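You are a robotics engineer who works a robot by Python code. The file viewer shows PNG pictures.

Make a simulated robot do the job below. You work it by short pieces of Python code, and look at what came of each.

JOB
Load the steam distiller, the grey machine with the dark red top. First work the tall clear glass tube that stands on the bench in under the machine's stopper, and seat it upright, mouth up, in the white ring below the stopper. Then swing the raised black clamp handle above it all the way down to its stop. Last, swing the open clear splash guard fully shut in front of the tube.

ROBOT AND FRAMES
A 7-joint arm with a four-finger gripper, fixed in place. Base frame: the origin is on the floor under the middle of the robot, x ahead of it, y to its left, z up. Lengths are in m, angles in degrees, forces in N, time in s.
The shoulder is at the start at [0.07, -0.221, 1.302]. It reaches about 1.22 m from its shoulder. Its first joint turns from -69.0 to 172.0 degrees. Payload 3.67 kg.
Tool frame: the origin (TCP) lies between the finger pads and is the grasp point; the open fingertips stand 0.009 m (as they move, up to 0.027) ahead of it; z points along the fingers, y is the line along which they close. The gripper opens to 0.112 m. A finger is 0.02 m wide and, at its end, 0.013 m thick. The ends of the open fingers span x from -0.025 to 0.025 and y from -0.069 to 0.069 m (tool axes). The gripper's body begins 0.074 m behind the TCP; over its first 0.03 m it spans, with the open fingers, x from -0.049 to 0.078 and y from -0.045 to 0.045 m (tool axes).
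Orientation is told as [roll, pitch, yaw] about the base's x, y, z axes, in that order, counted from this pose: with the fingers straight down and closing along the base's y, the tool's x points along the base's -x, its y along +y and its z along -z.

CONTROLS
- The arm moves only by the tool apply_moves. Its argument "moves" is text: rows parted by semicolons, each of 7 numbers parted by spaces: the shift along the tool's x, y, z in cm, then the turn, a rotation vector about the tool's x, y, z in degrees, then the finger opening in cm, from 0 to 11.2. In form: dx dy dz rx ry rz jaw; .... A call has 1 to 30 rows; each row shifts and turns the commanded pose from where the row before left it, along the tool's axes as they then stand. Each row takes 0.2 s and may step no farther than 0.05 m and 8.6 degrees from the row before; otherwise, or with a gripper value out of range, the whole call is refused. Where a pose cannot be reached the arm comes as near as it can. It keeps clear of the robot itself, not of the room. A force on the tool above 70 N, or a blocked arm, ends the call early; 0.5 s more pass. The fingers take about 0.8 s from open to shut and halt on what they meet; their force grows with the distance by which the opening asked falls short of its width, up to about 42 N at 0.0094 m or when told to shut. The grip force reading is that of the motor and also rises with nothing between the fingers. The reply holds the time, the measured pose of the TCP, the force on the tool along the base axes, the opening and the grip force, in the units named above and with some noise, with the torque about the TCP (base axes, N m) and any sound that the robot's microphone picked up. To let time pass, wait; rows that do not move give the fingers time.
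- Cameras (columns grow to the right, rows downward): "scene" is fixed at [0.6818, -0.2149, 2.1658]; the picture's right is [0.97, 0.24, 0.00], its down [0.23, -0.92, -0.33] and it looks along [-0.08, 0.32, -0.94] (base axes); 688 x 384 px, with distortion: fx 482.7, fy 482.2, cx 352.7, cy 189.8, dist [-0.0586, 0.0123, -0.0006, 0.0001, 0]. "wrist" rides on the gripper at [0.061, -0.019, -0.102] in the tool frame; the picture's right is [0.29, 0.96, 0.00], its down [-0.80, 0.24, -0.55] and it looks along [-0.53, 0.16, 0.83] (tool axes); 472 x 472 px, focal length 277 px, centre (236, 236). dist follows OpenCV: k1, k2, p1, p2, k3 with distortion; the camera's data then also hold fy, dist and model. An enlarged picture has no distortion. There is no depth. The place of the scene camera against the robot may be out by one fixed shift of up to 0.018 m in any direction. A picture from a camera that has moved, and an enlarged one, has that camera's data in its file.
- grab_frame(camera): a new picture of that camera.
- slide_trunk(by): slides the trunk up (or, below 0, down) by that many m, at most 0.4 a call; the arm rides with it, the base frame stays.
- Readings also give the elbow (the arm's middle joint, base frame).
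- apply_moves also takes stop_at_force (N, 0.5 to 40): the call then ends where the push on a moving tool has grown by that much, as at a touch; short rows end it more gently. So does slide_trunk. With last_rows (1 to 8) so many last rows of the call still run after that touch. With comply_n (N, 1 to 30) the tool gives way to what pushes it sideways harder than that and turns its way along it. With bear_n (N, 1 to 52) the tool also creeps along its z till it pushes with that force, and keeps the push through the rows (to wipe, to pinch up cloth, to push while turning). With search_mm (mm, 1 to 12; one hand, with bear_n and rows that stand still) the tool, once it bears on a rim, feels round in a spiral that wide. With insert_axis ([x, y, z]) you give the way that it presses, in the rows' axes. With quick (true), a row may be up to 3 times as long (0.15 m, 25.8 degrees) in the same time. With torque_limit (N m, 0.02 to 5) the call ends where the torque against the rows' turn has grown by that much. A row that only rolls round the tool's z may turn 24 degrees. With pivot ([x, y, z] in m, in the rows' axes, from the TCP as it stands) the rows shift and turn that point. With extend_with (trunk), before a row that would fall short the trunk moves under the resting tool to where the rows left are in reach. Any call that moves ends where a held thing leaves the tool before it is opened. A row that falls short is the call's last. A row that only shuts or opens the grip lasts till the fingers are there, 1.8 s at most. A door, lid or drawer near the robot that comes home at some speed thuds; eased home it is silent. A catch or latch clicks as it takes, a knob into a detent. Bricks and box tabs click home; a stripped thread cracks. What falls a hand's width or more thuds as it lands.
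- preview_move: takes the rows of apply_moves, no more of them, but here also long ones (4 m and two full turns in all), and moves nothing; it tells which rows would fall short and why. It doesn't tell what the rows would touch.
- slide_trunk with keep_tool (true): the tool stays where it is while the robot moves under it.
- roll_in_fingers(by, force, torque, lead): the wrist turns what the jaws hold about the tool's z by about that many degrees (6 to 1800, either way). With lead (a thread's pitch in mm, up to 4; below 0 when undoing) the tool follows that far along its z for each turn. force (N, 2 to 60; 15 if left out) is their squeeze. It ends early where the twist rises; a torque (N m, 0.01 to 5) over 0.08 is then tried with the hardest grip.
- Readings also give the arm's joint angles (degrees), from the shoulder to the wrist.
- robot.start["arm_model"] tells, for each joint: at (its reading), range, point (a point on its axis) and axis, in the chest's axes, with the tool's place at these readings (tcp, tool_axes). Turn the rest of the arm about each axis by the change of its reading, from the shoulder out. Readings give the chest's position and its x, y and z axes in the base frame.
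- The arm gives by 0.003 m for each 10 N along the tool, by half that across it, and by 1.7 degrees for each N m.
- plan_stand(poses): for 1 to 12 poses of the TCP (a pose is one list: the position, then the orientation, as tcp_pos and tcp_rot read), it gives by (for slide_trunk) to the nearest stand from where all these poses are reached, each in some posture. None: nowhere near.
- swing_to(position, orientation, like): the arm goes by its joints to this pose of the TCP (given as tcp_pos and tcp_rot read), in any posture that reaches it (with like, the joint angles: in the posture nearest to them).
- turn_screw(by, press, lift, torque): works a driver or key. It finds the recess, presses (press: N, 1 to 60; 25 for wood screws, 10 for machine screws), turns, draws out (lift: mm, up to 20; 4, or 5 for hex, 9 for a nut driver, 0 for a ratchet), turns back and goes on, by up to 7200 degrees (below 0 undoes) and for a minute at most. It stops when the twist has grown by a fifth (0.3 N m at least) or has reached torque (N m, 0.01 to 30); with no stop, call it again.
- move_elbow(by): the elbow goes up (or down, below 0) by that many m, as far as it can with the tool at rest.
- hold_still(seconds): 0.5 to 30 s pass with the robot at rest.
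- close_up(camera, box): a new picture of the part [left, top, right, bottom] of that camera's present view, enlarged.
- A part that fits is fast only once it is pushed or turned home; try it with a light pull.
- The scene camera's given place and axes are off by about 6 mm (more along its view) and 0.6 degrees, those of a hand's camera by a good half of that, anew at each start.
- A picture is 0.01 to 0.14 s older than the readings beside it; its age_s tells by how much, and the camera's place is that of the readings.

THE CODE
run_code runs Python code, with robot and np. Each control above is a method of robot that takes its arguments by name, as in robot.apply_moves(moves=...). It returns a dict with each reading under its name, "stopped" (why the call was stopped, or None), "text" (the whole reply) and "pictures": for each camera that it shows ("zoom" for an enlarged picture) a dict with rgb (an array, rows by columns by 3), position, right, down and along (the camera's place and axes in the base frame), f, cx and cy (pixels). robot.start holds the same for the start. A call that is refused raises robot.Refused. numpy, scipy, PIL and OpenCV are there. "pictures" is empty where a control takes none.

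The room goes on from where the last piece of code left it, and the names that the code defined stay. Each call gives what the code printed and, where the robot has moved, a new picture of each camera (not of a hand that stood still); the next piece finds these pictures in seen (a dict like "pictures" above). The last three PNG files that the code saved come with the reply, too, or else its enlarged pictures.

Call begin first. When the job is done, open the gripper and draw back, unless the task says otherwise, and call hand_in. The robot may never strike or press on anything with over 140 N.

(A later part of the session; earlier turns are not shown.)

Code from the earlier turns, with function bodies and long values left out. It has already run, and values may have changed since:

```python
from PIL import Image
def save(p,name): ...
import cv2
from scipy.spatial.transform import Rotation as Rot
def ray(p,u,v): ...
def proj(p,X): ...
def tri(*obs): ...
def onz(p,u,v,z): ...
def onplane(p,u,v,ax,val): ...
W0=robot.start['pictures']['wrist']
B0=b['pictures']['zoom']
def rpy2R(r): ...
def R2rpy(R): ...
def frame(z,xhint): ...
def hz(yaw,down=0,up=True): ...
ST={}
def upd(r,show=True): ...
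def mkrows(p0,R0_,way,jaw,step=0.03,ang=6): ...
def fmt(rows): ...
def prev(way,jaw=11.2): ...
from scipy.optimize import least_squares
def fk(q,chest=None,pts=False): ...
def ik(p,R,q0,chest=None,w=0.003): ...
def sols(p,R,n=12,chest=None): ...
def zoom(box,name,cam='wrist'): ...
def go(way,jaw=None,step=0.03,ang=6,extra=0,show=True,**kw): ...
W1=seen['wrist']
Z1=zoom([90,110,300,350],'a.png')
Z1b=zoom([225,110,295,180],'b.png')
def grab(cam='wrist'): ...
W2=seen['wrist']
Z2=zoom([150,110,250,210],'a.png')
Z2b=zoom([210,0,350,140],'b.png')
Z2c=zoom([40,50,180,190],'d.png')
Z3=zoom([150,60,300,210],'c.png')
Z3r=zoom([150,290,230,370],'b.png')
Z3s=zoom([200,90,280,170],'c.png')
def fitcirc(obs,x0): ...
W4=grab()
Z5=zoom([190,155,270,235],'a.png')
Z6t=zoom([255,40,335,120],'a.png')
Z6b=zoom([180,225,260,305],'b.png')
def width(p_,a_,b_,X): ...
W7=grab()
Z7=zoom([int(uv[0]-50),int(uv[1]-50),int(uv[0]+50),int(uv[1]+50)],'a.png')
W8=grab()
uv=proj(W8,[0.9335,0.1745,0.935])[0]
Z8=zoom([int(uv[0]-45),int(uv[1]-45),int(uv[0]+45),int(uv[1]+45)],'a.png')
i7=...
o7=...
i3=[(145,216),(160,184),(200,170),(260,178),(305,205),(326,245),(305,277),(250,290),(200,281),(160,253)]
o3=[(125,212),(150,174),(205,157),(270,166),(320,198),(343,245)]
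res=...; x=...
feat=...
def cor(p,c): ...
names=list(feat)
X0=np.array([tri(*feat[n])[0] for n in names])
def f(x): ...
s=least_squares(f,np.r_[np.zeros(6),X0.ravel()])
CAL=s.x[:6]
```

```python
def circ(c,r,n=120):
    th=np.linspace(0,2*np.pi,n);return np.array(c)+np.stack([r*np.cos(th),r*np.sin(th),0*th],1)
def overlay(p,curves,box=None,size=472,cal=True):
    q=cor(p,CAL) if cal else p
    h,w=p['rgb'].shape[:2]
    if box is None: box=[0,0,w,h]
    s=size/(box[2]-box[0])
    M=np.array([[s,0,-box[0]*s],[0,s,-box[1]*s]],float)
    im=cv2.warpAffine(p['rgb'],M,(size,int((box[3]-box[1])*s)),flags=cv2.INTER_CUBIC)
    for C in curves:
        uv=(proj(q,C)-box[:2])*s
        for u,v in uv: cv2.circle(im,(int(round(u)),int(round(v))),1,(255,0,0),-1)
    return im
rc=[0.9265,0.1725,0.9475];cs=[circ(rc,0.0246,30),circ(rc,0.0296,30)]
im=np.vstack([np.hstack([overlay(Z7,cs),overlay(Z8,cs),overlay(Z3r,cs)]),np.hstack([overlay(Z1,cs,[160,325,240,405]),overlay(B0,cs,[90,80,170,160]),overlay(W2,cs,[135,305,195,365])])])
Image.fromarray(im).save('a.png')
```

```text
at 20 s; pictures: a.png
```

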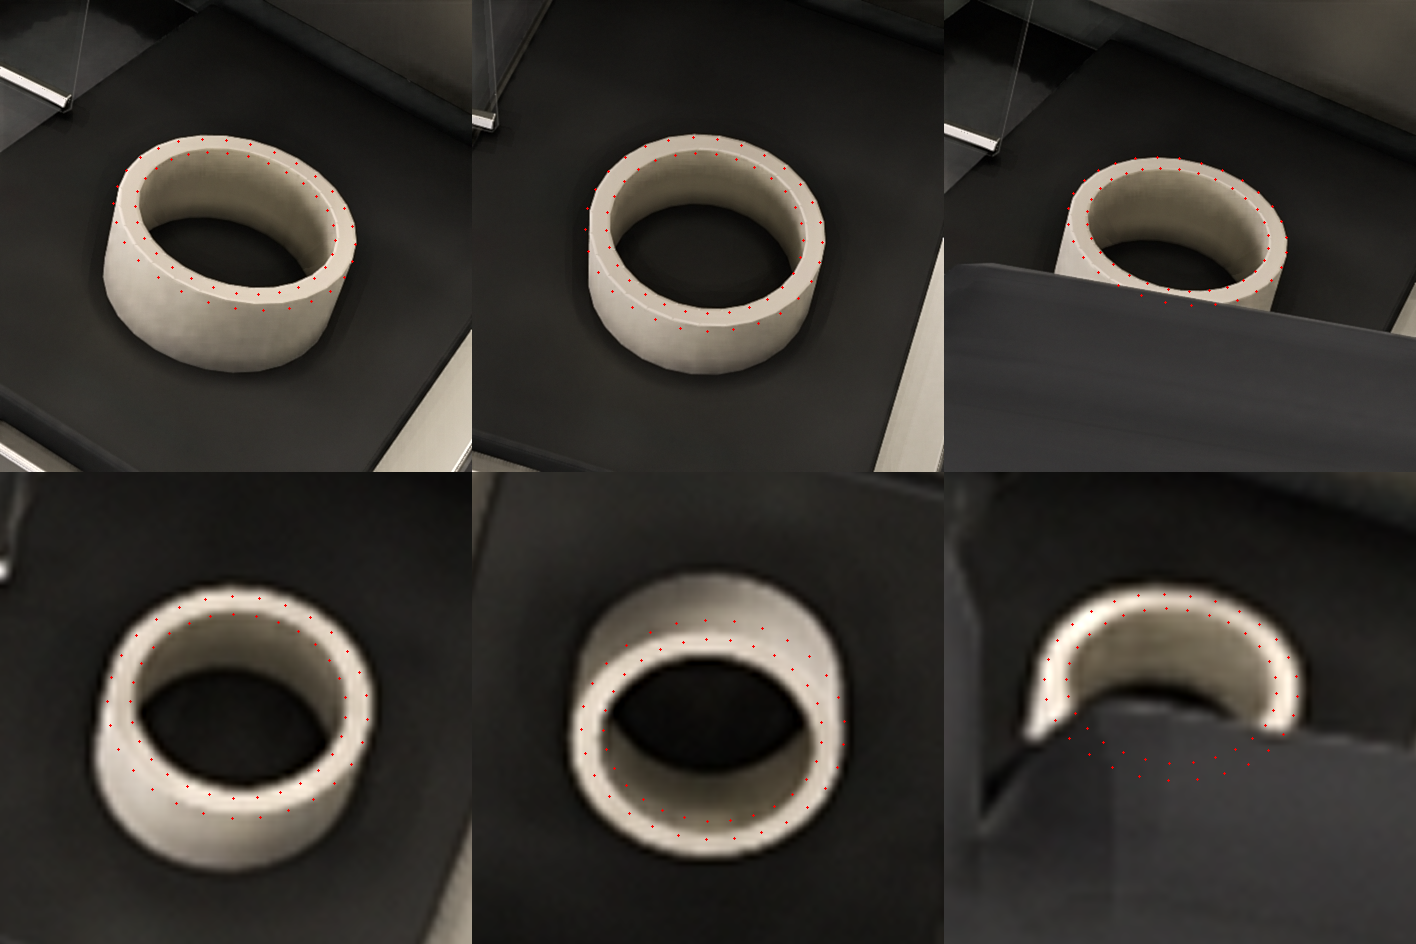

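```python
i8=[(138,215),(150,183),(185,157),(225,149),(280,162),(320,195),(334,235),(322,275),(290,299),(235,308),(185,294),(148,258)]
ringobs=[(Z7,i7,0),(Z7,o7,1),(Z3r,i3,0),(Z3r,o3,1),(Z8,i8,0)]
feat['ring']=[(Z1,200.5,363.6),(B0,129.7,125.8)]
X0[0]=[0.932,0.173,0.943]
def f2(x):
    out=f(x[:-2]);c=x[:6];X=x[6:9]
    for p_,pts,k in ringobs:
        q=cor(p_,c)
        for u,v in pts:
            P=onz(q,u,v,X[2]);out.append((np.linalg.norm(P[:2]-X[:2])-x[-2+k])/0.002)
    return out
s=least_squares(f2,np.r_[np.zeros(6),X0.ravel(),0.0246,0.0296]);CAL=s.x[:6];print(np.degrees(CAL[:3]),CAL[3:],s.cost,s.x[-2:])
PT={}
for n,X in zip(names,s.x[6:-2].reshape(-1,3)): print(n,X);PT[n]=X
rc=PT['ring'];ri,ro=s.x[-2:]
cs=[circ(rc,ri,30),circ(rc,ro,30),circ(rc-[0,0,0.025],ro,30)]
pc=np.r_[rc[:2],PT['plug'][2]]
cp=[circ(pc,0.021,30),circ(pc+[0,0,0.016],0.021,30),circ(pc+[0,0,0.033],0.023,30)]
tc=PT['tube'];ct=[circ(tc,0.0228,30),circ(tc-[0,0,0.25],0.021,30)]
im=np.vstack([np.hstack([overlay(Z7,cs),overlay(Z8,cs),overlay(Z3r,cs)]),np.hstack([overlay(Z2,cp),overlay(Z3s,cp),overlay(Z1,cp,[195,170,285,260])]),np.hstack([overlay(Z5,ct),overlay(Z6t,ct),overlay(Z6b,ct)])])
Image.fromarray(im).save('a.png')
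```

```text
[ 0.017  -0.1643  0.2654] [0.0021 0.0012 0.0027] 11.111204401451305 [0.0244 0.0294]
ring [0.9283 0.1727 0.9466]
gb [0.9545 0.2404 0.9258]
tube [ 0.8161 -0.1287  1.1271]
plug [0.9342 0.1743 1.2218]
gt [0.818  0.2399 1.3151]
ge [0.9568 0.2414 1.3145]
l1 [0.8714 0.1589 1.4282]
l2 [0.8709 0.1568 1.3945]
at 20 s; pictures: a.png
```

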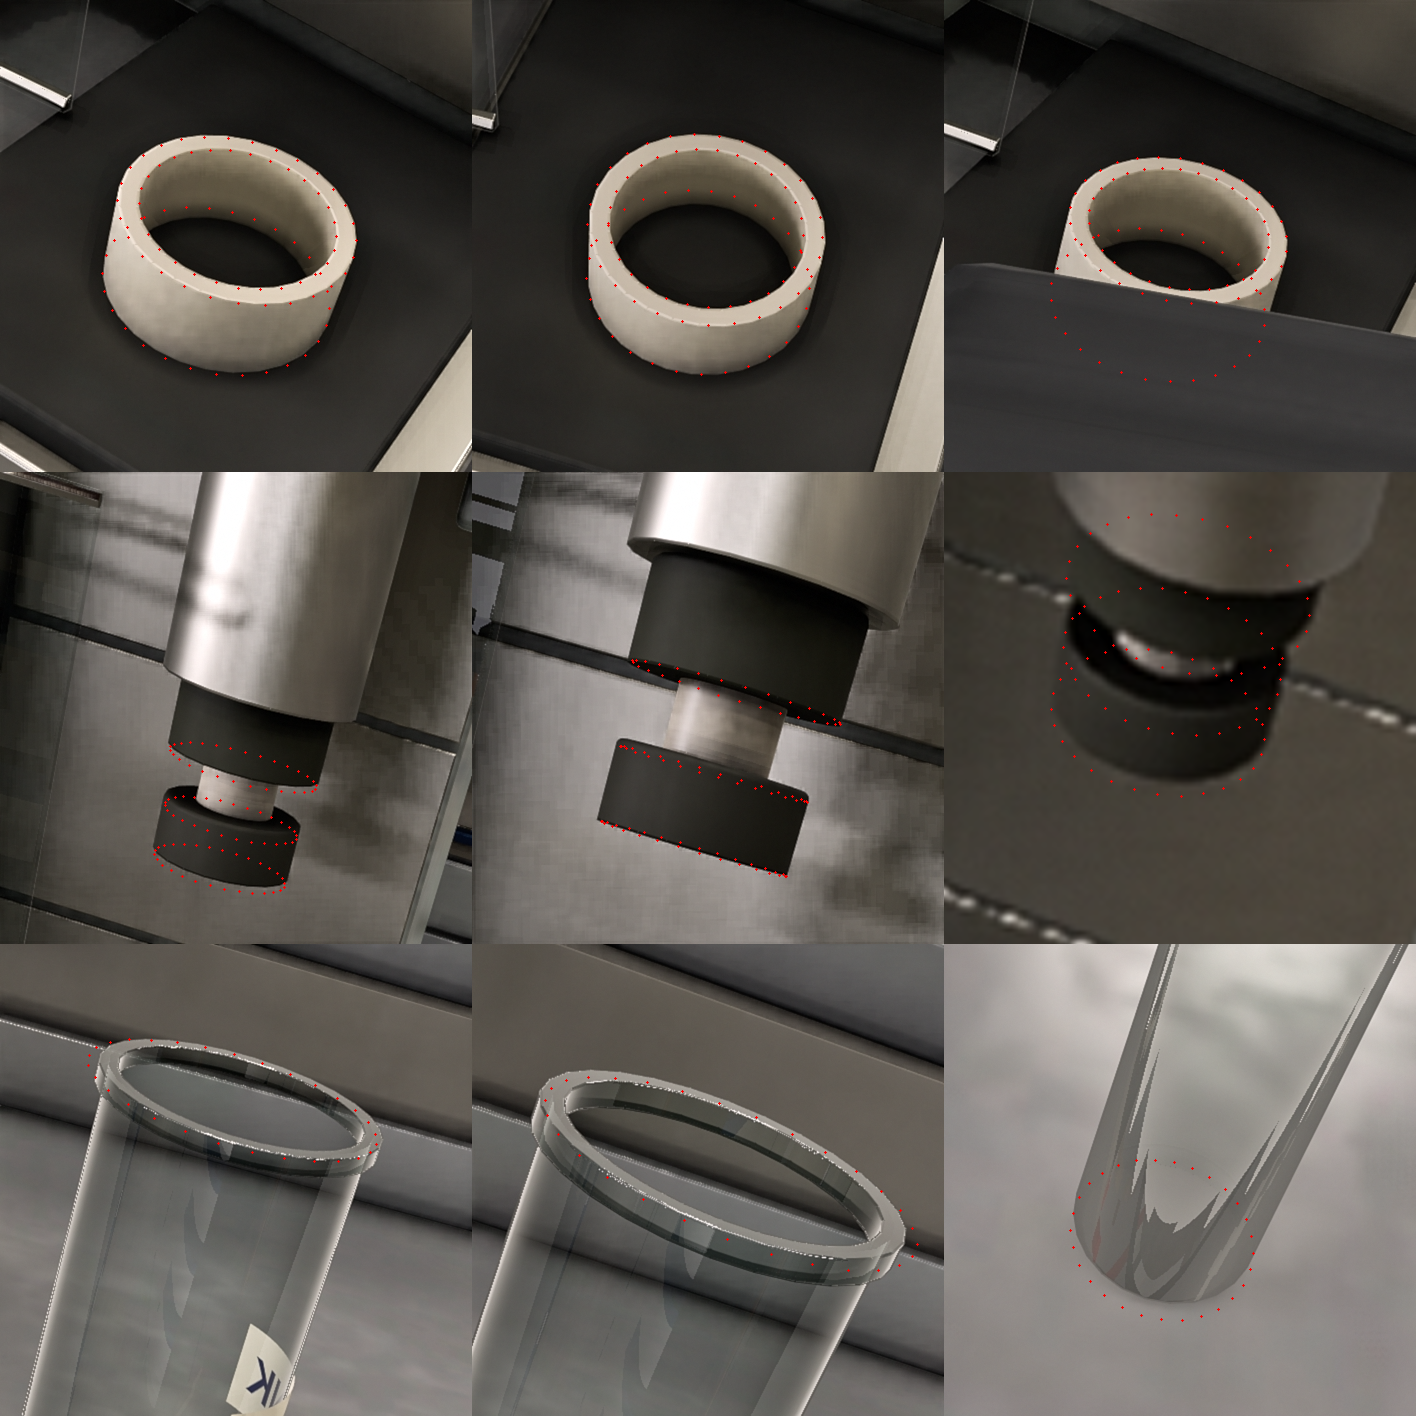

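```python
RG_=hz(20,0);zg=RG_[:,2]
TUBE=np.array([0.8163,-0.1282,1.01])
way=[([0.70,0.05,1.12],hz(10,10)),([0.70,-0.12,1.05],hz(15,0)),(TUBE-0.10*zg,RG_)]
prev(way+[(TUBE,RG_),(TUBE+[0,0,0.09],RG_),([0.82,0.13,1.09],RG_),([0.929,0.173,1.09],RG_),([0.929,0.173,1.05],RG_)])
r=go(way,extra=2)
W9=grab()
Image.fromarray(overlay(W9,[circ([0.8163,-0.1282,z],0.021,30) for z in (0.96,1.0,1.05,1.1)],size=944)).save('a.png')
```

```text
every row is in reach
t 23.6 p [ 0.7218 -0.1633  1.01  ] z [0.9403 0.3404 0.0033] x [-0.0027 -0.0022  1.    ] F [0.0, 0.1, -1.3] T [0.01, 0.02, 0.02] w 0.1118 g 0.1 
  J [112.5, 24.5, 13.9, 124.4, -34.6, 87.2, 155.1] elb [0.5257, -0.4303, 1.4483] stop None
at 24 s; pictures: scene, wrist, a.png
```

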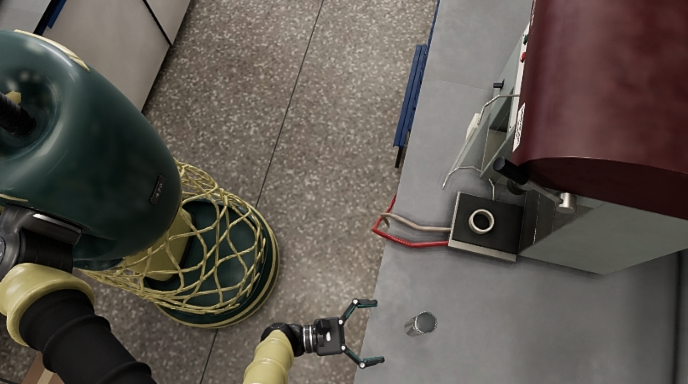

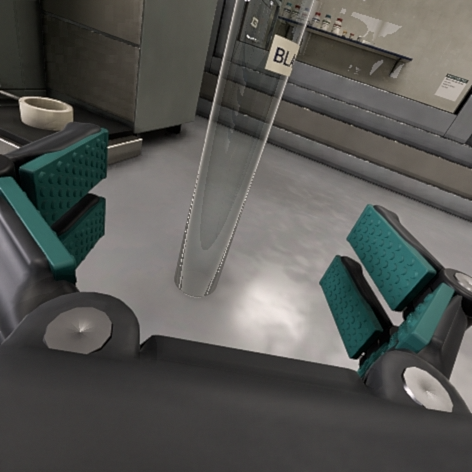

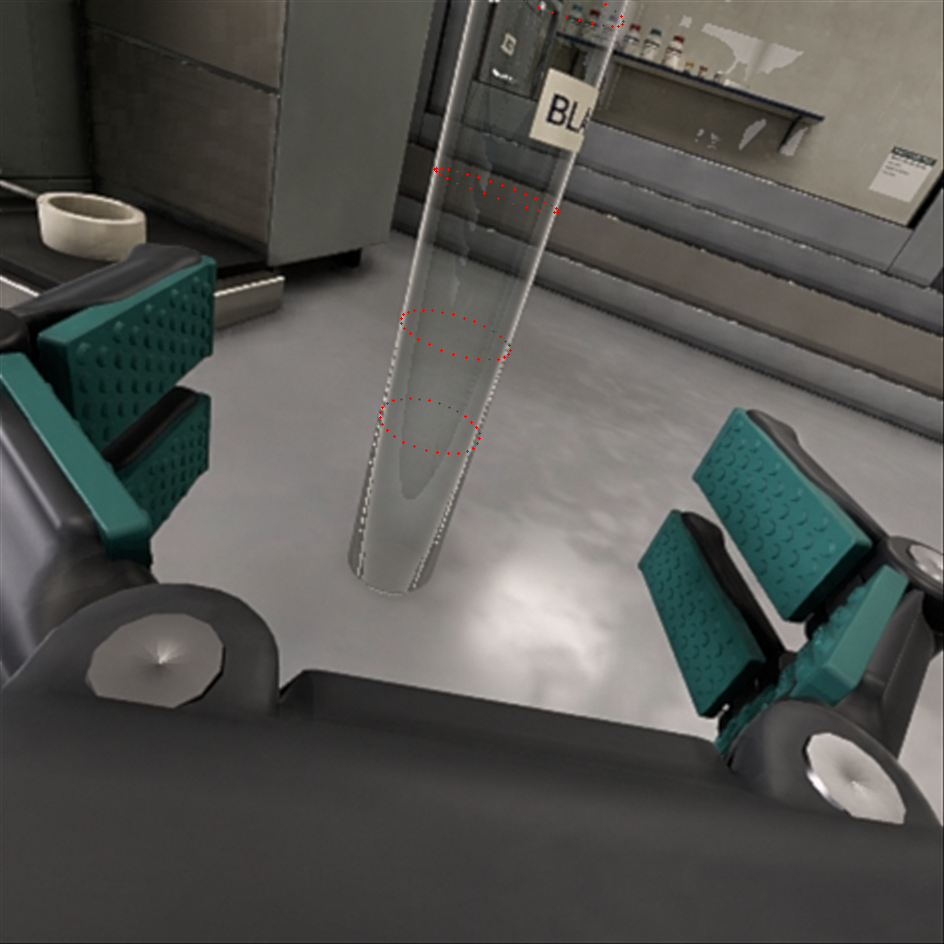

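```python
r=go([(TUBE,RG_)],step=0.015,extra=2)
r=go([(TUBE,RG_)],jaw=6.0,extra=2)
W10=grab()
Image.fromarray(overlay(W10,[circ([0.8163,-0.1282,z],0.021,30) for z in (0.96,1.0,1.05,1.08)],size=944)).save('a.png')
```

```text
t 25.8 p [ 0.8165 -0.1284  1.0103] z [0.9409 0.3387 0.0034] x [-0.0029 -0.002   1.    ] F [0.2, 0.3, 0.6] T [0.01, 0.01, 0.01] w 0.1118 g 0.1 
  J [110.3, 23.3, 21.0, 113.3, -31.2, 76.8, 155.6] elb [0.5365, -0.4124, 1.4376] stop None
t 26.9 p [ 0.8161 -0.1285  1.0108] z [0.9403 0.3404 0.0062] x [-0.0048 -0.0051  1.    ] F [0.3, 0.5, -0.6] T [0.0, -0.01, 0.0] w 0.0604 g 0.0 
  J [110.3, 23.4, 21.0, 113.3, -31.2, 76.8, 155.5] elb [0.5326, -0.4145, 1.4366] stop None
at 27 s; pictures: scene, wrist, a.png
```

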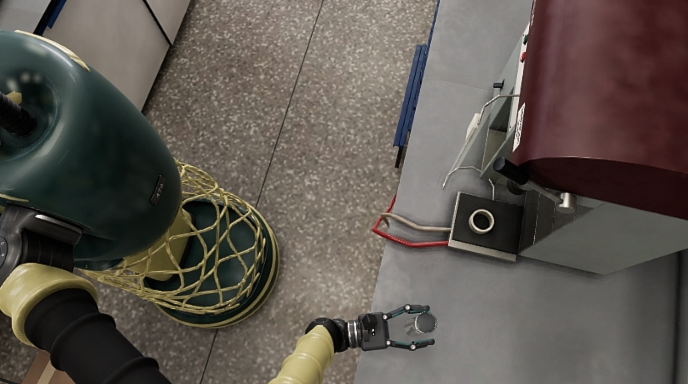

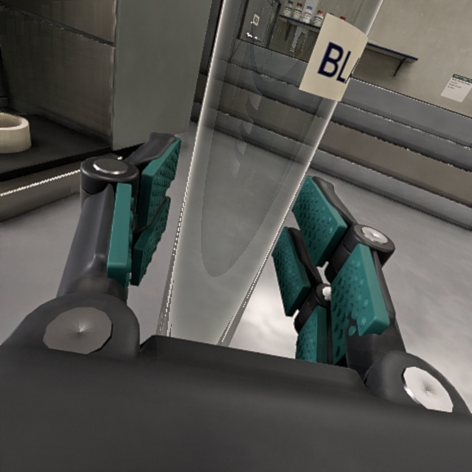

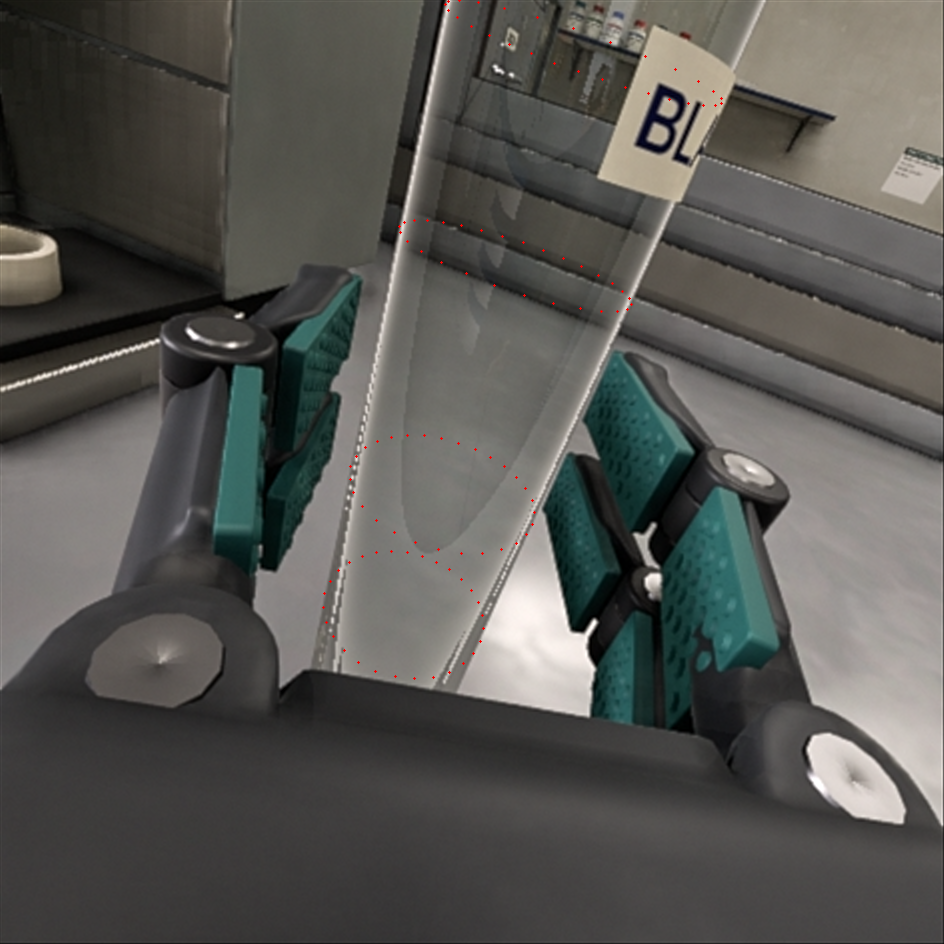

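```python
def intool(p_,u,v,ax,val):
    o,d=ray(cor(p_,CAL),u,v);o=ST['R'].T@(o-ST['p']);d=ST['R'].T@d;return o+d*(val-o[ax])/d[ax]
for uv in ((615,353),(688,452),(360,280),(303,352)): print(intool(W10,uv[0]/2,uv[1]/2,0,0.025))
```

```text
[0.025  0.0276 0.0125]
[ 0.025   0.031  -0.0265]
[ 0.025  -0.0275  0.0113]
[ 0.025  -0.0288 -0.0276]
at 27 s; pictures: none, as the robot has not moved
```

```python
r=go([(TUBE,RG_)],jaw=4.6,extra=1)
r=go([(TUBE,RG_)],jaw=3.5,extra=3)
r=upd(robot.hold_still(seconds=0.6));F0=np.array(r['ft_force']);PG=ST['p'].copy();RGm=ST['R'].copy()
W11=grab();save(W11,'a.png')
r=go([(TUBE+[0,0,0.03],RG_)],step=0.01,extra=2)
r=upd(robot.hold_still(seconds=0.6))
```

```text
t 27.7 p [ 0.8164 -0.1288  1.0105] z [0.9403 0.3404 0.0045] x [-0.0033 -0.0041  1.    ] F [0.4, 0.7, 0.2] T [0.01, -0.01, -0.01] w 0.0464 g 0.0 
  J [110.3, 23.4, 21.0, 113.3, -31.2, 76.8, 155.6] elb [0.5355, -0.4176, 1.4343] stop None
t 28.9 p [ 0.8163 -0.1281  1.0103] z [0.9397 0.342  0.0037] x [-0.0022 -0.0048  1.    ] F [-0.3, 0.8, 0.3] T [0.04, 0.04, 0.0] w 0.0382 g 11.1 
  J [110.2, 23.4, 21.1, 113.3, -31.2, 76.8, 155.6] elb [0.5341, -0.4165, 1.4336] stop None
t 29.5 p [ 0.8163 -0.1282  1.0103] z [0.9391 0.3437 0.0037] x [-0.0022 -0.0047  1.    ] F [-1.3, 0.1, 0.6] T [0.01, -0.05, 0.01] w 0.0382 g 11.3 
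  J [110.2, 23.4, 21.1, 113.3, -31.2, 76.8, 155.6] elb [0.5341, -0.4165, 1.4336] stop None
t 30.7 p [ 0.816  -0.1281  1.0385] z [0.9385 0.3453 0.0039] x [-0.0024 -0.0047  1.    ] F [0.1, -0.1, -2.0] T [-0.01, 0.01, 0.01] w 0.0382 g 10.7 
  J [112.3, 26.8, 23.8, 115.4, -31.1, 73.8, 152.3] elb [0.5175, -0.4443, 1.4426] stop None
t 31.3 p [ 0.8158 -0.1281  1.0386] z [0.9403 0.3404 0.0042] x [-0.0029 -0.0044  1.    ] F [0.3, -0.1, -1.7] T [-0.02, 0.02, 0.0] w 0.0382 g 10.9 
  J [112.3, 26.8, 23.8, 115.4, -31.1, 73.8, 152.3] elb [0.5175, -0.4443, 1.4426] stop None
at 31 s; pictures: scene, wrist, a.png
```

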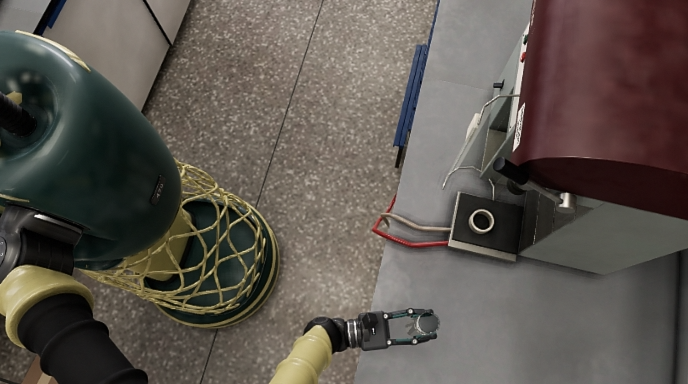

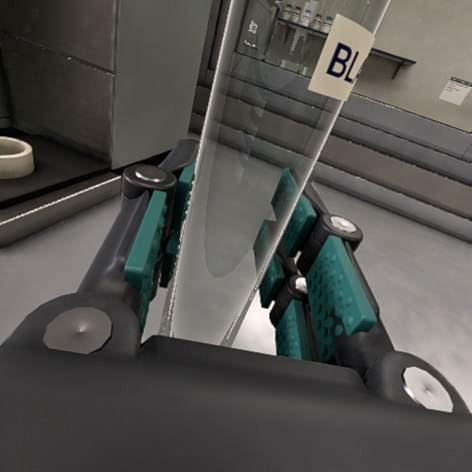

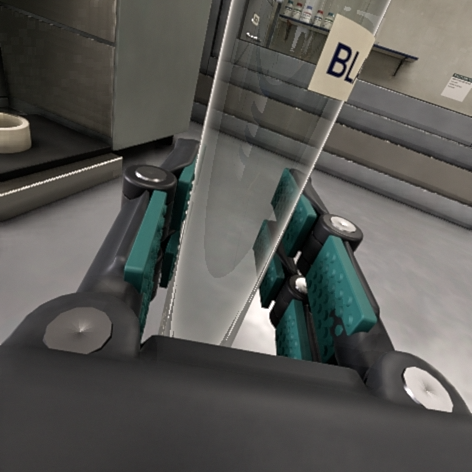

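```python
r=go([(TUBE+[0,0,0.082],RG_)],jaw=3.2,step=0.012,extra=2)
W12=grab()
Z12=zoom([100,0,440,340],'b.png')
def tube_curves(off=(0,0),hs=(-0.05,-0.02,0.01,0.04,0.07),r=0.0208):
    c=ST['p']+ST['R']@np.array([0,off[0],off[1]])
    return [circ(c+[0,0,h],r,40) for h in hs]
Image.fromarray(overlay(W12,tube_curves(),size=944)).save('a.png')
```

```text
t 32.8 p [ 0.8152 -0.1288  1.091 ] z [0.9403 0.3404 0.0025] x [-0.0015 -0.0031  1.    ] F [0.2, 0.6, -0.9] T [-0.04, 0.0, -0.03] w 0.0382 g 24.4 
  J [117.7, 28.2, 24.0, 118.2, -29.0, 71.0, 151.5] elb [0.4961, -0.4546, 1.4843] stop None
at 33 s; pictures: scene, wrist, b.png, a.png
```

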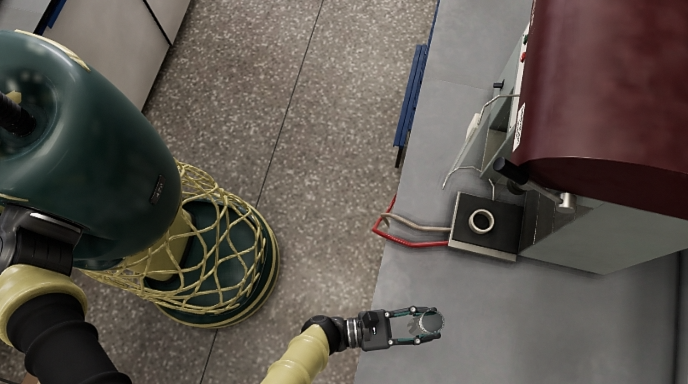

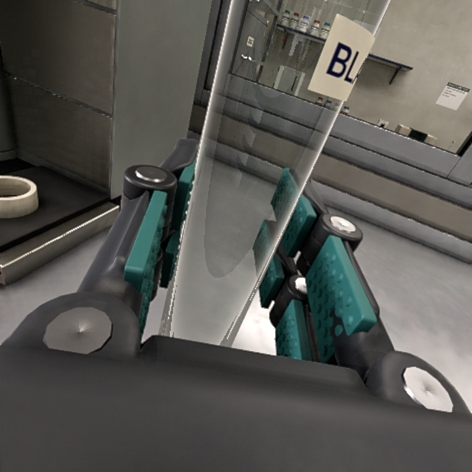

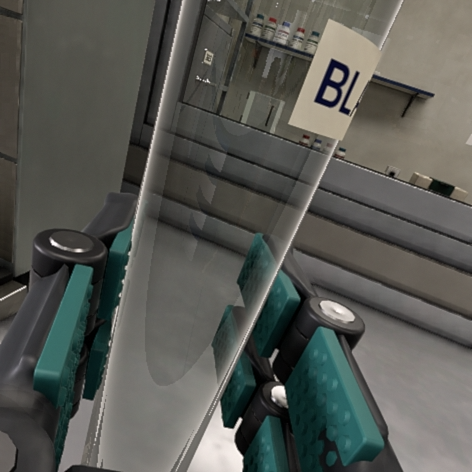

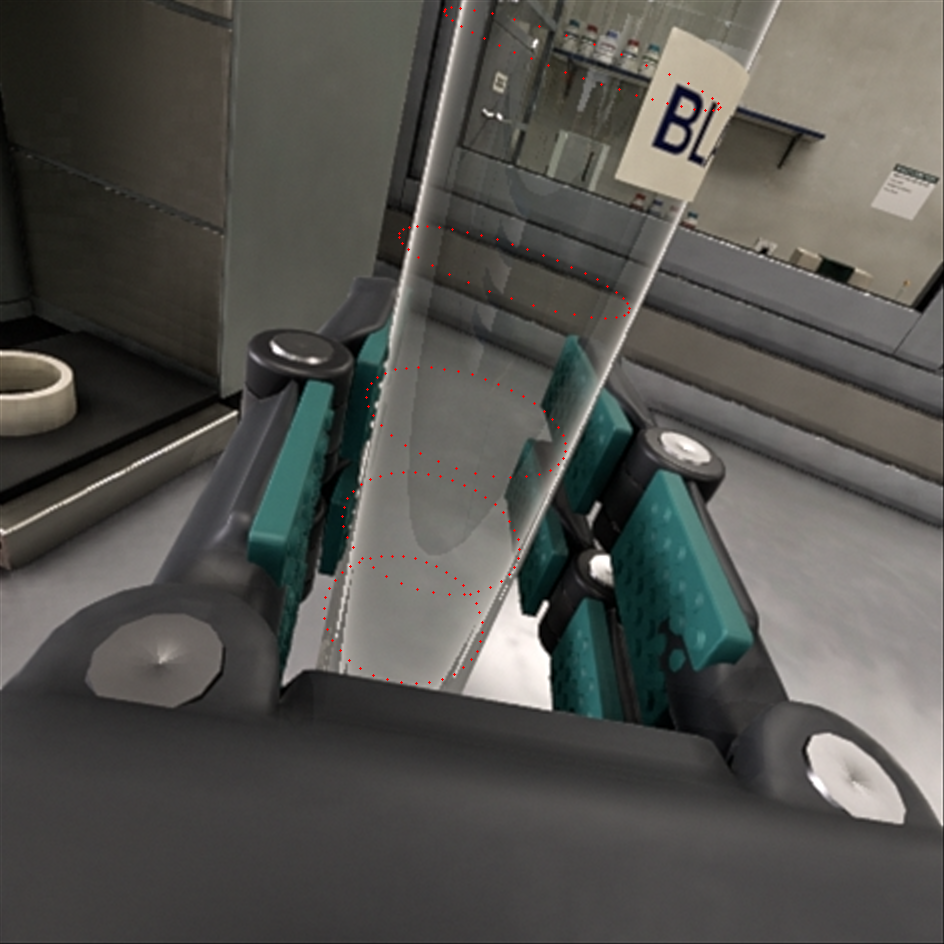

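```python
RING=np.array([0.9292,0.1733,1.091])
r=go([([0.816,0.0,1.091],RG_),(RING-0.11*zg,RG_)],step=0.02,extra=2)
r=go([(RING-0.06*zg,RG_)],step=0.01,stop_at_force=4)
W13=grab()
Z13=zoom([400,130,560,260],'b.png','scene')
```

```text
t 36.1 p [0.8254 0.1356 1.0915] z [0.9397 0.342  0.0039] x [-0.0025 -0.0046  1.    ] F [0.9, 0.4, -1.0] T [-0.03, -0.04, -0.01] w 0.0382 g 24.1 
  J [109.9, 6.1, 40.3, 107.5, -7.4, 75.9, 142.2] elb [0.568, -0.2523, 1.4503] stop None
t 38.6 p [0.8719 0.152  1.0918] z [0.9397 0.342  0.004 ] x [-0.0027 -0.0045  1.    ] F [0.5, 0.7, -1.1] T [-0.01, -0.01, 0.0] w 0.0382 g 24.5 
  J [108.6, 4.5, 40.7, 100.3, -7.2, 70.7, 142.7] elb [0.5724, -0.2361, 1.4427] stop None
at 39 s; pictures: scene, wrist, b.png
```

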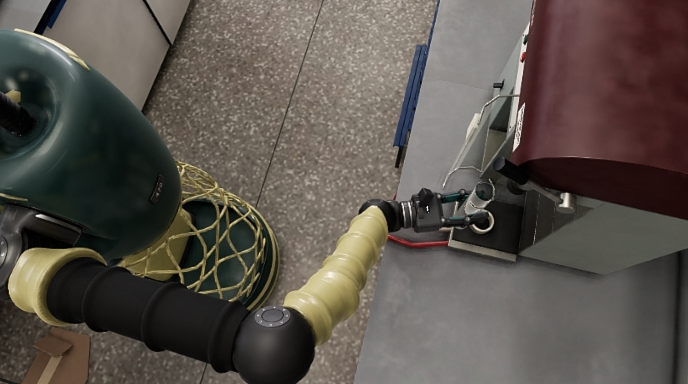

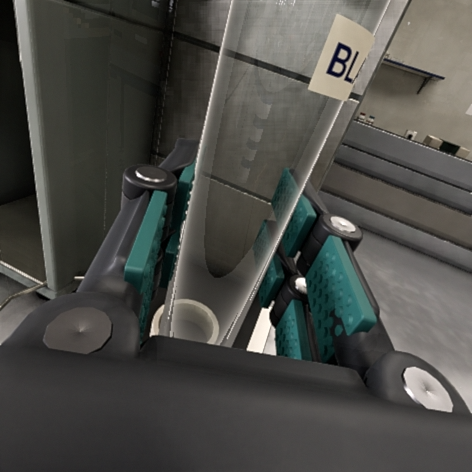

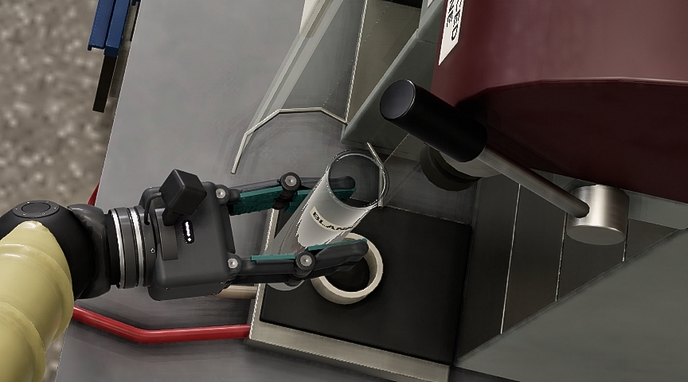

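```python
rs=onz(Z13,346,268,0.9466);print('ring by scene',rs,'shift',rs-PT['ring'])
sh=rs-PT['ring']
print('tube top',onz(Z13,358,179,1.209)-sh,'tcp',ST['p'])
print(proj(Z13,np.r_[ST['p'][:2],0.962]+sh))
Z13w=zoom([140,270,240,370],'c.png')
Image.fromarray(overlay(Z13w,cs)).save('a.png')
r=go([(RING,RG_)],step=0.005,stop_at_force=3)
Z14=zoom([440,160,530,250],'b.png','scene')
```

```text
ring by scene [0.928  0.1919 0.9466] shift [-0.0003  0.0192  0.    ]
tube top [0.8732 0.1532 1.209 ] tcp [0.8719 0.152  1.0918]
[[283.6912 270.2933]]
t 41.4 p [0.9287 0.1721 1.0915] z [0.9391 0.3437 0.0039] x [-0.0025 -0.0046  1.    ] F [0.2, 0.4, -1.4] T [0.0, 0.0, -0.01] w 0.0382 g 24.3 
  J [106.8, 2.3, 41.3, 90.9, -6.8, 64.1, 143.1] elb [0.5726, -0.2209, 1.4241] stop None
at 41 s; pictures: scene, wrist, c.png, a.png, b.png
```

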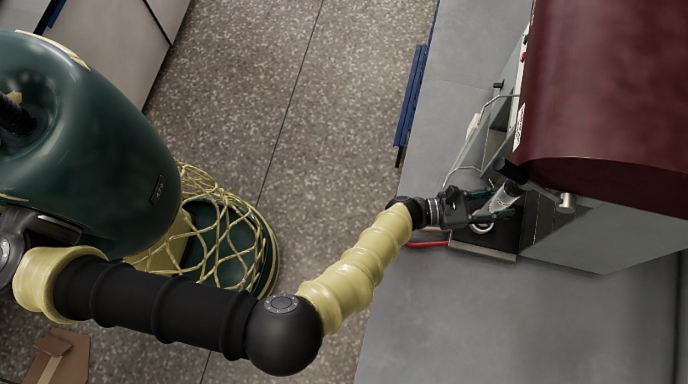

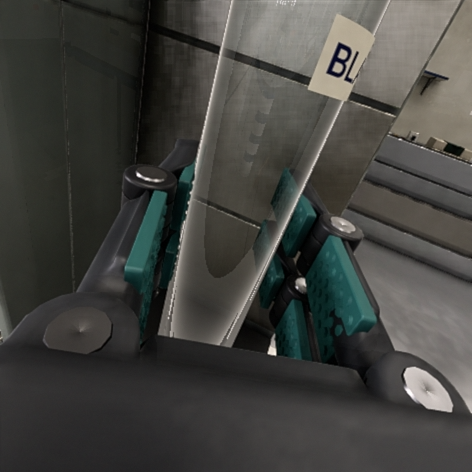

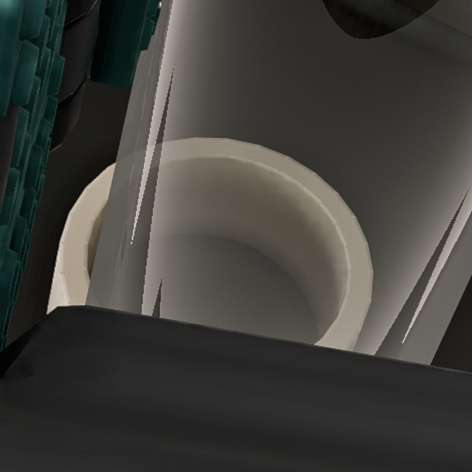

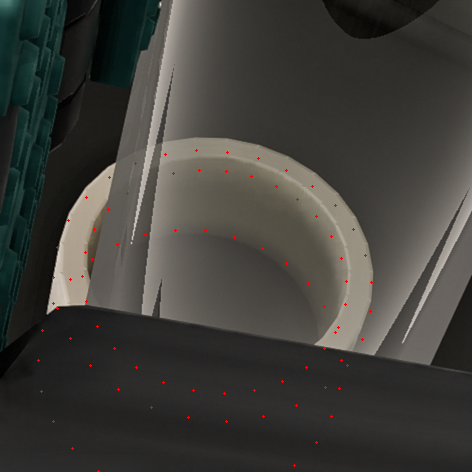

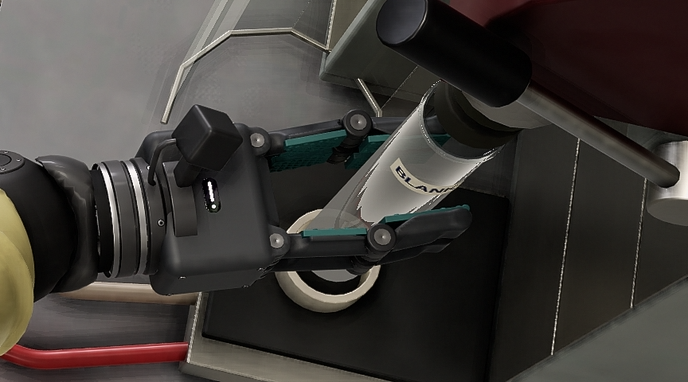

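```python
RING2=np.array([0.9305,0.1738,1.091])
r=go([(RING2,RG_)],step=0.005,extra=1)
r=go([(RING2-[0,0,0.048],RG_)],step=0.002,stop_at_force=3)
r=upd(robot.hold_still(seconds=0.6))
Z15=zoom([440,160,530,250],'b.png','scene')
```

```text
t 41.9 p [0.93   0.173  1.0908] z [0.9391 0.3437 0.0028] x [-0.0019 -0.003   1.    ] F [0.6, 1.2, -1.5] T [0.0, -0.04, 0.02] w 0.0382 g 24.1 
  J [106.7, 2.2, 41.3, 90.6, -6.9, 64.0, 143.2] elb [0.5787, -0.2189, 1.4265] stop None
t 47.0 p [0.9303 0.1736 1.0495] z [0.9397 0.342  0.0043] x [-0.0031 -0.0042  1.    ] F [0.2, 0.4, 1.7] T [-0.01, -0.02, 0.01] w 0.0382 g 24.6 
  J [102.9, 1.3, 40.1, 88.2, -9.2, 65.3, 144.4] elb [0.5839, -0.2113, 1.3957] stop stopped in row 23: the force on the tool changed by as much as was asked; the commanded pose now lies on the row's line, as far along as the tool got
t: 47.0
tcp_pos: [0.9303, 0.1736, 1.0495]
tcp_rot: [-146.0, 89.7, 54.0]
ft_force: [0.2, 0.4, 1.7]
ft_torque: [-0.01, -0.02, 0.01]
width: 0.0382
finger_force: 24.6
joint angles: [102.9, 1.3, 40.1, 88.2, -9.2, 65.3, 144.4]
elbow: [0.5839, -0.2113, 1.3957]
joints allow a turn about the tool's z of: [140.0, -350.0]
trunk travel left (down, up): [-0.752, 0.088]
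chest position: [0.0007, 0.0007, 1.3041]
chest axes: [[1.0, 0.0, -0.0001], [0.0, 1.0, 0.0002], [0.0001, -0.0002, 1.0]]
stopped in row 23: the force on the tool changed by as much as was asked; the commanded pose now lies on the row's line, as far along as the tool got
t 47.6 p [0.9304 0.1736 1.0495] z [0.9397 0.342  0.0044] x [-0.0031 -0.0042  1.    ] F [0.8, 0.0, 1.5] T [-0.03, 0.01, -0.02] w 0.0382 g 24.3 
  J [102.9, 1.3, 40.1, 88.2, -9.2, 65.3, 144.4] elb [0.5839, -0.2113, 1.3957] stop None
at 48 s; pictures: scene, wrist, b.png
```

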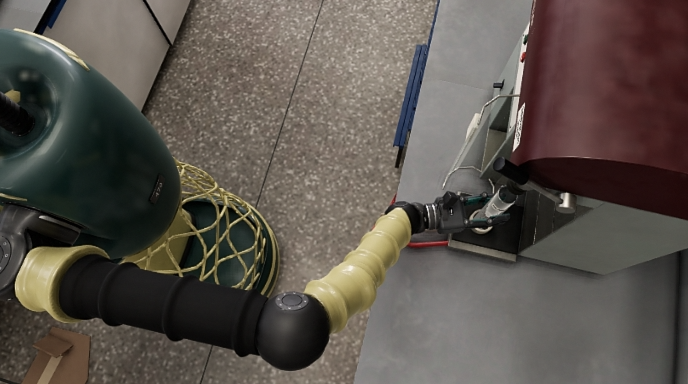

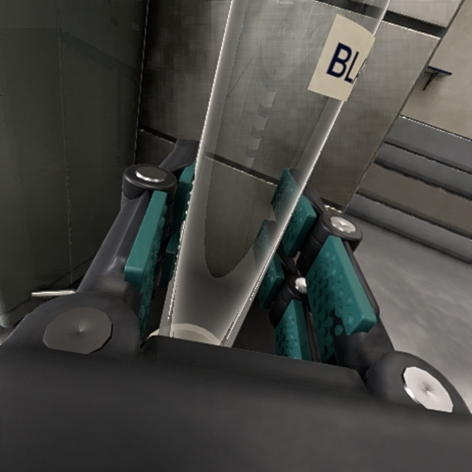

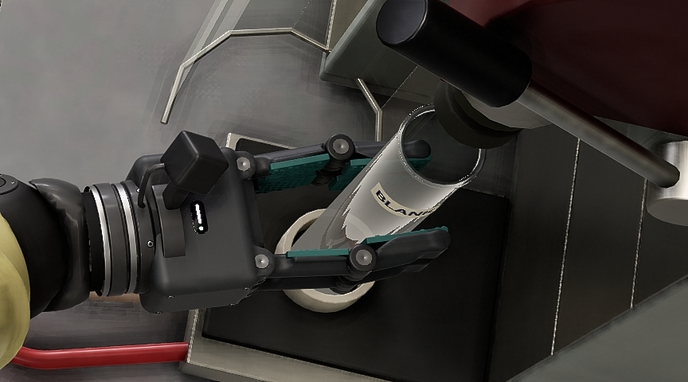

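```python
P=ST['p'].copy();Rn=ST['R'].copy()
r=upd(robot.apply_moves(moves='0 0 0 0 0 0 4.0; 0 0 0 0 0 0 4.0; 0 0 0 0 0 0 5.0; 0 0 0 0 0 0 7.0; 0 0 0 0 0 0 7.0'))
ST['jaw']=7.0
r=go([(P-0.06*zg,RG_)],step=0.006,stop_at_force=4)
r=go([(P-0.15*zg+[0,0,0.02],RG_)],step=0.02,extra=1)
W16=grab();save(W16,'a.png')
r=go([(np.array([0.76,0.10,1.20]),hz(20,-10))],step=0.02,extra=2,jaw=11.2)
W17=grab()
```

```text
t 49.0 p [0.9302 0.1739 1.0494] z [0.9403 0.3404 0.0039] x [-0.0025 -0.0046  1.    ] F [-0.2, -0.1, 0.3] T [0.04, 0.02, -0.03] w 0.07 g 0.0 
  J [102.9, 1.3, 40.2, 88.2, -9.1, 65.3, 144.4] elb [0.5839, -0.2113, 1.3957] stop None
t 51.8 p [0.874  0.1522 1.0507] z [ 0.9391  0.3437 -0.0033] x [0.0027 0.0022 1.    ] F [-0.8, 0.0, -0.2] T [0.0, 0.0, -0.02] w 0.07 g 0.0 
  J [105.1, 3.7, 39.7, 98.0, -9.0, 71.4, 143.2] elb [0.5825, -0.2278, 1.4113] stop None
t 53.4 p [0.789  0.1224 1.0693] z [ 0.9403  0.3404 -0.0033] x [0.0027 0.0022 1.    ] F [-0.1, -0.1, 0.3] T [0.02, -0.03, -0.01] w 0.07 g 0.1 
  J [108.4, 6.8, 39.4, 111.6, -9.0, 80.5, 141.7] elb [0.5727, -0.2599, 1.4412] stop None
t 55.6 p [0.76   0.1002 1.2002] z [0.9261 0.3375 0.1684] x [-0.1598 -0.0535  0.9857] F [-0.9, 0.0, 0.5] T [0.0, 0.02, -0.02] w 0.1119 g 0.1 
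  J [117.7, 11.0, 41.5, 120.3, -11.0, 86.7, 140.4] elb [0.5402, -0.2995, 1.5188] stop None
at 56 s; pictures: scene, wrist, a.png
```

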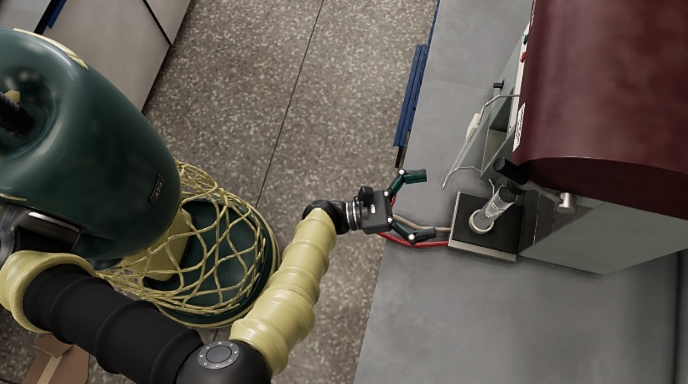

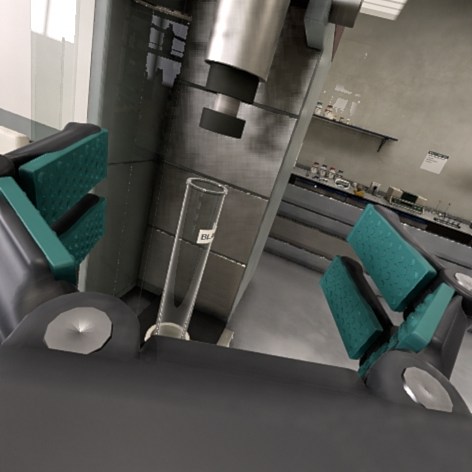

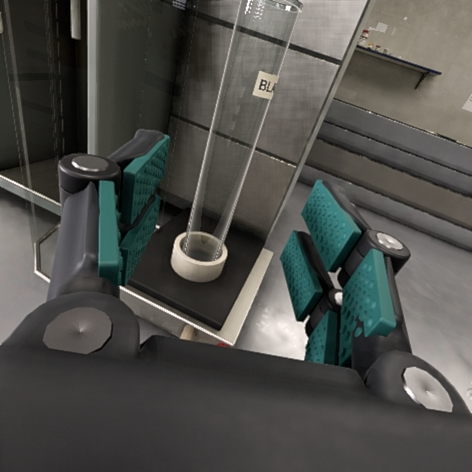

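```python
Z17=zoom([160,90,280,210],'c.png')
way=[([0.74,-0.02,1.35],hz(30,-15)),([0.76,-0.10,1.48],hz(45,-12))]
prev(way)
r=go(way,extra=2)
W18=grab();save(W18,'a.png')
way=[([0.88,-0.14,1.48],hz(70,-12))]
prev(way)
```

```text
every row is in reach
t 59.7 p [ 0.7609 -0.0999  1.4816] z [0.6909 0.6934 0.2045] x [-0.1449 -0.1443  0.9789] F [0.2, -0.6, -0.3] T [0.0, -0.03, 0.02] w 0.1119 g 0.0 
  J [134.9, 54.2, 52.0, 121.3, -42.2, 25.8, 153.8] elb [0.318, -0.6282, 1.5196] stop None
every row is in reach
at 60 s; pictures: scene, wrist, c.png, a.png
```

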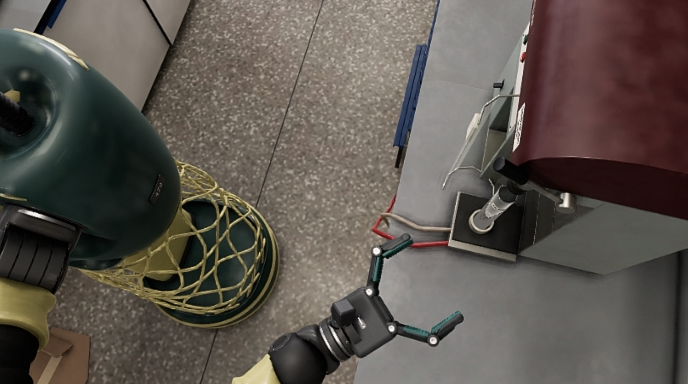

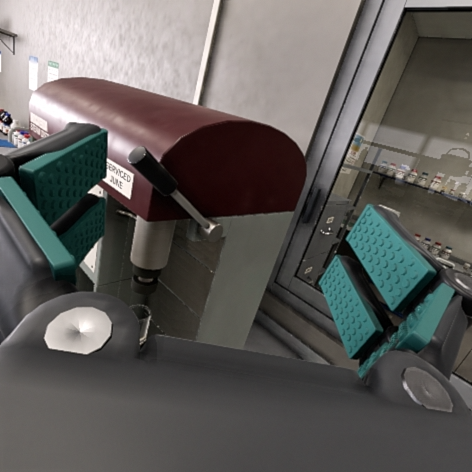

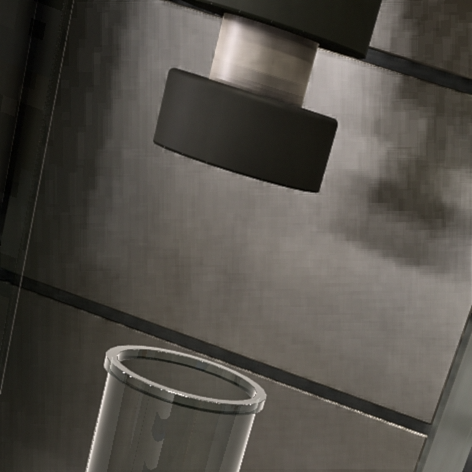

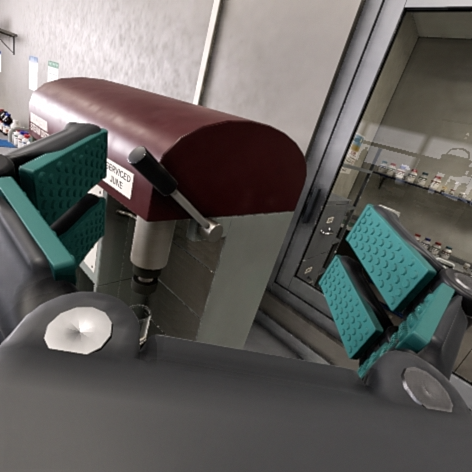

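```python
Z18=zoom([115,135,235,255],'a.png')
r=go([([0.88,-0.12,1.44],hz(72,-15))],extra=2)
W19=grab()
uv=proj(W19,[0.93,0.11,1.42])[0];print(uv)
Z19=zoom([int(uv[0]-90),int(uv[1]-90),int(uv[0]+90),int(uv[1]+90)],'b.png')
```

```text
t 63.1 p [ 0.8821 -0.1188  1.4426] z [0.2975 0.9204 0.2538] x [-0.0763 -0.242   0.9673] F [-0.2, 0.0, -0.8] T [-0.02, 0.01, -0.03] w 0.1119 g 0.1 
  J [64.9, 40.6, 138.9, 90.6, -38.5, -36.7, 121.4] elb [0.4528, -0.5399, 1.1562] stop None
ERR [0.0021 0.0012 0.0026] t: 63.1
tcp_pos: [0.8821, -0.1188, 1.4426]
tcp_rot: [-179.6, 75.3, 72.5]
ft_force: [-0.2, 0.0, -0.8]
mean force: [0.45, -0.13, -0.27]
ft_torque: [-0.02, 0.01, -0.03]
width: 0.1119
finger_force: 0.1
joint angles: [64.9, 40.6, 138.9, 90.6, -38.5, -36.7, 121.4]
elbow: [0.4528, -0.5399, 1.1562]
joints allow a turn about the tool's z of: [120.0, -300.0]
trunk travel left (down, up): [-0.752, 0.088]
chest position: [0.0002, -0.0009, 1.3055]
chest axes: [[1.0, 0.0002, -0.0006], [-0.0002, 1.0, 0.0008], [0.0006, -0.0008, 1.0]]
[198.0445 181.2237]
at 63 s; pictures: scene, wrist, a.png, b.png
```

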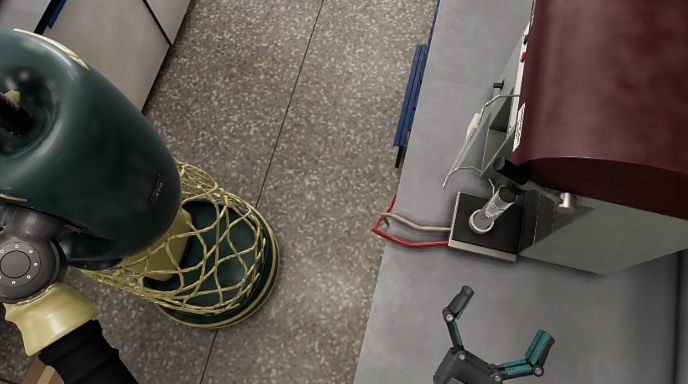

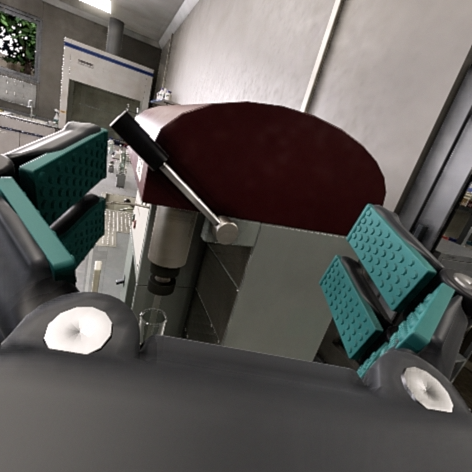

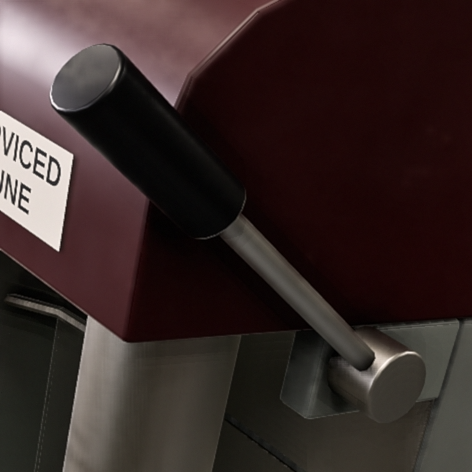

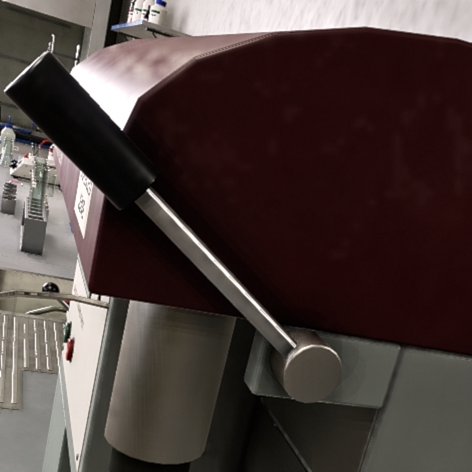

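```python
def tc_(*o): return tri(*[(cor(p_,CAL),u,v) for p_,u,v in o])
print('end',tc_((Z18,86,77),(Z19,27,73),(Z1b,264,199)))
print('grip base',tc_((Z18,220,212),(Z19,135,189),(Z2b,290,135)))
print('hub face',tc_((Z18,396,387),(Z19,312,375)))
print('rod at hub',tc_((Z18,362,358),(Z19,285,346),(Z2b,226,352),(Z1b,213,345)))
print('red corner',tc_((Z18,127,341),(Z19,90,292),(Z2b,190,290),(Z1b,90,466)))
print('tube top',tc_((Z17,186,379),(W19,153,316),(W16,271,-3)))
E=tc_((Z18,86,77),(Z19,27,73),(Z1b,264,199))[0]
print('grip dia',width(Z1b,(198,195),(331,205),E))
```

```text
end (array([0.8348, 0.098 , 1.4652]), [0.0002, 0.0006, 0.0003])
grip base (array([0.8832, 0.0974, 1.4305]), [0.0024, 0.0023, 0.0014])
hub face (array([0.9793, 0.0874, 1.364 ]), [0.0003, 0.0003])
rod at hub (array([0.9661, 0.0978, 1.3723]), [0.0013, 0.001, 0.0009, 0.001])
red corner (array([0.8731, 0.1141, 1.3795]), [0.0002, 0.0004, 0.0004, 0.0004])
tube top (array([0.9295, 0.1733, 1.1674]), [0.001, 0.0018, 0.0008])
grip dia 0.023643957000425885
at 63 s; pictures: none, as the robot has not moved
```

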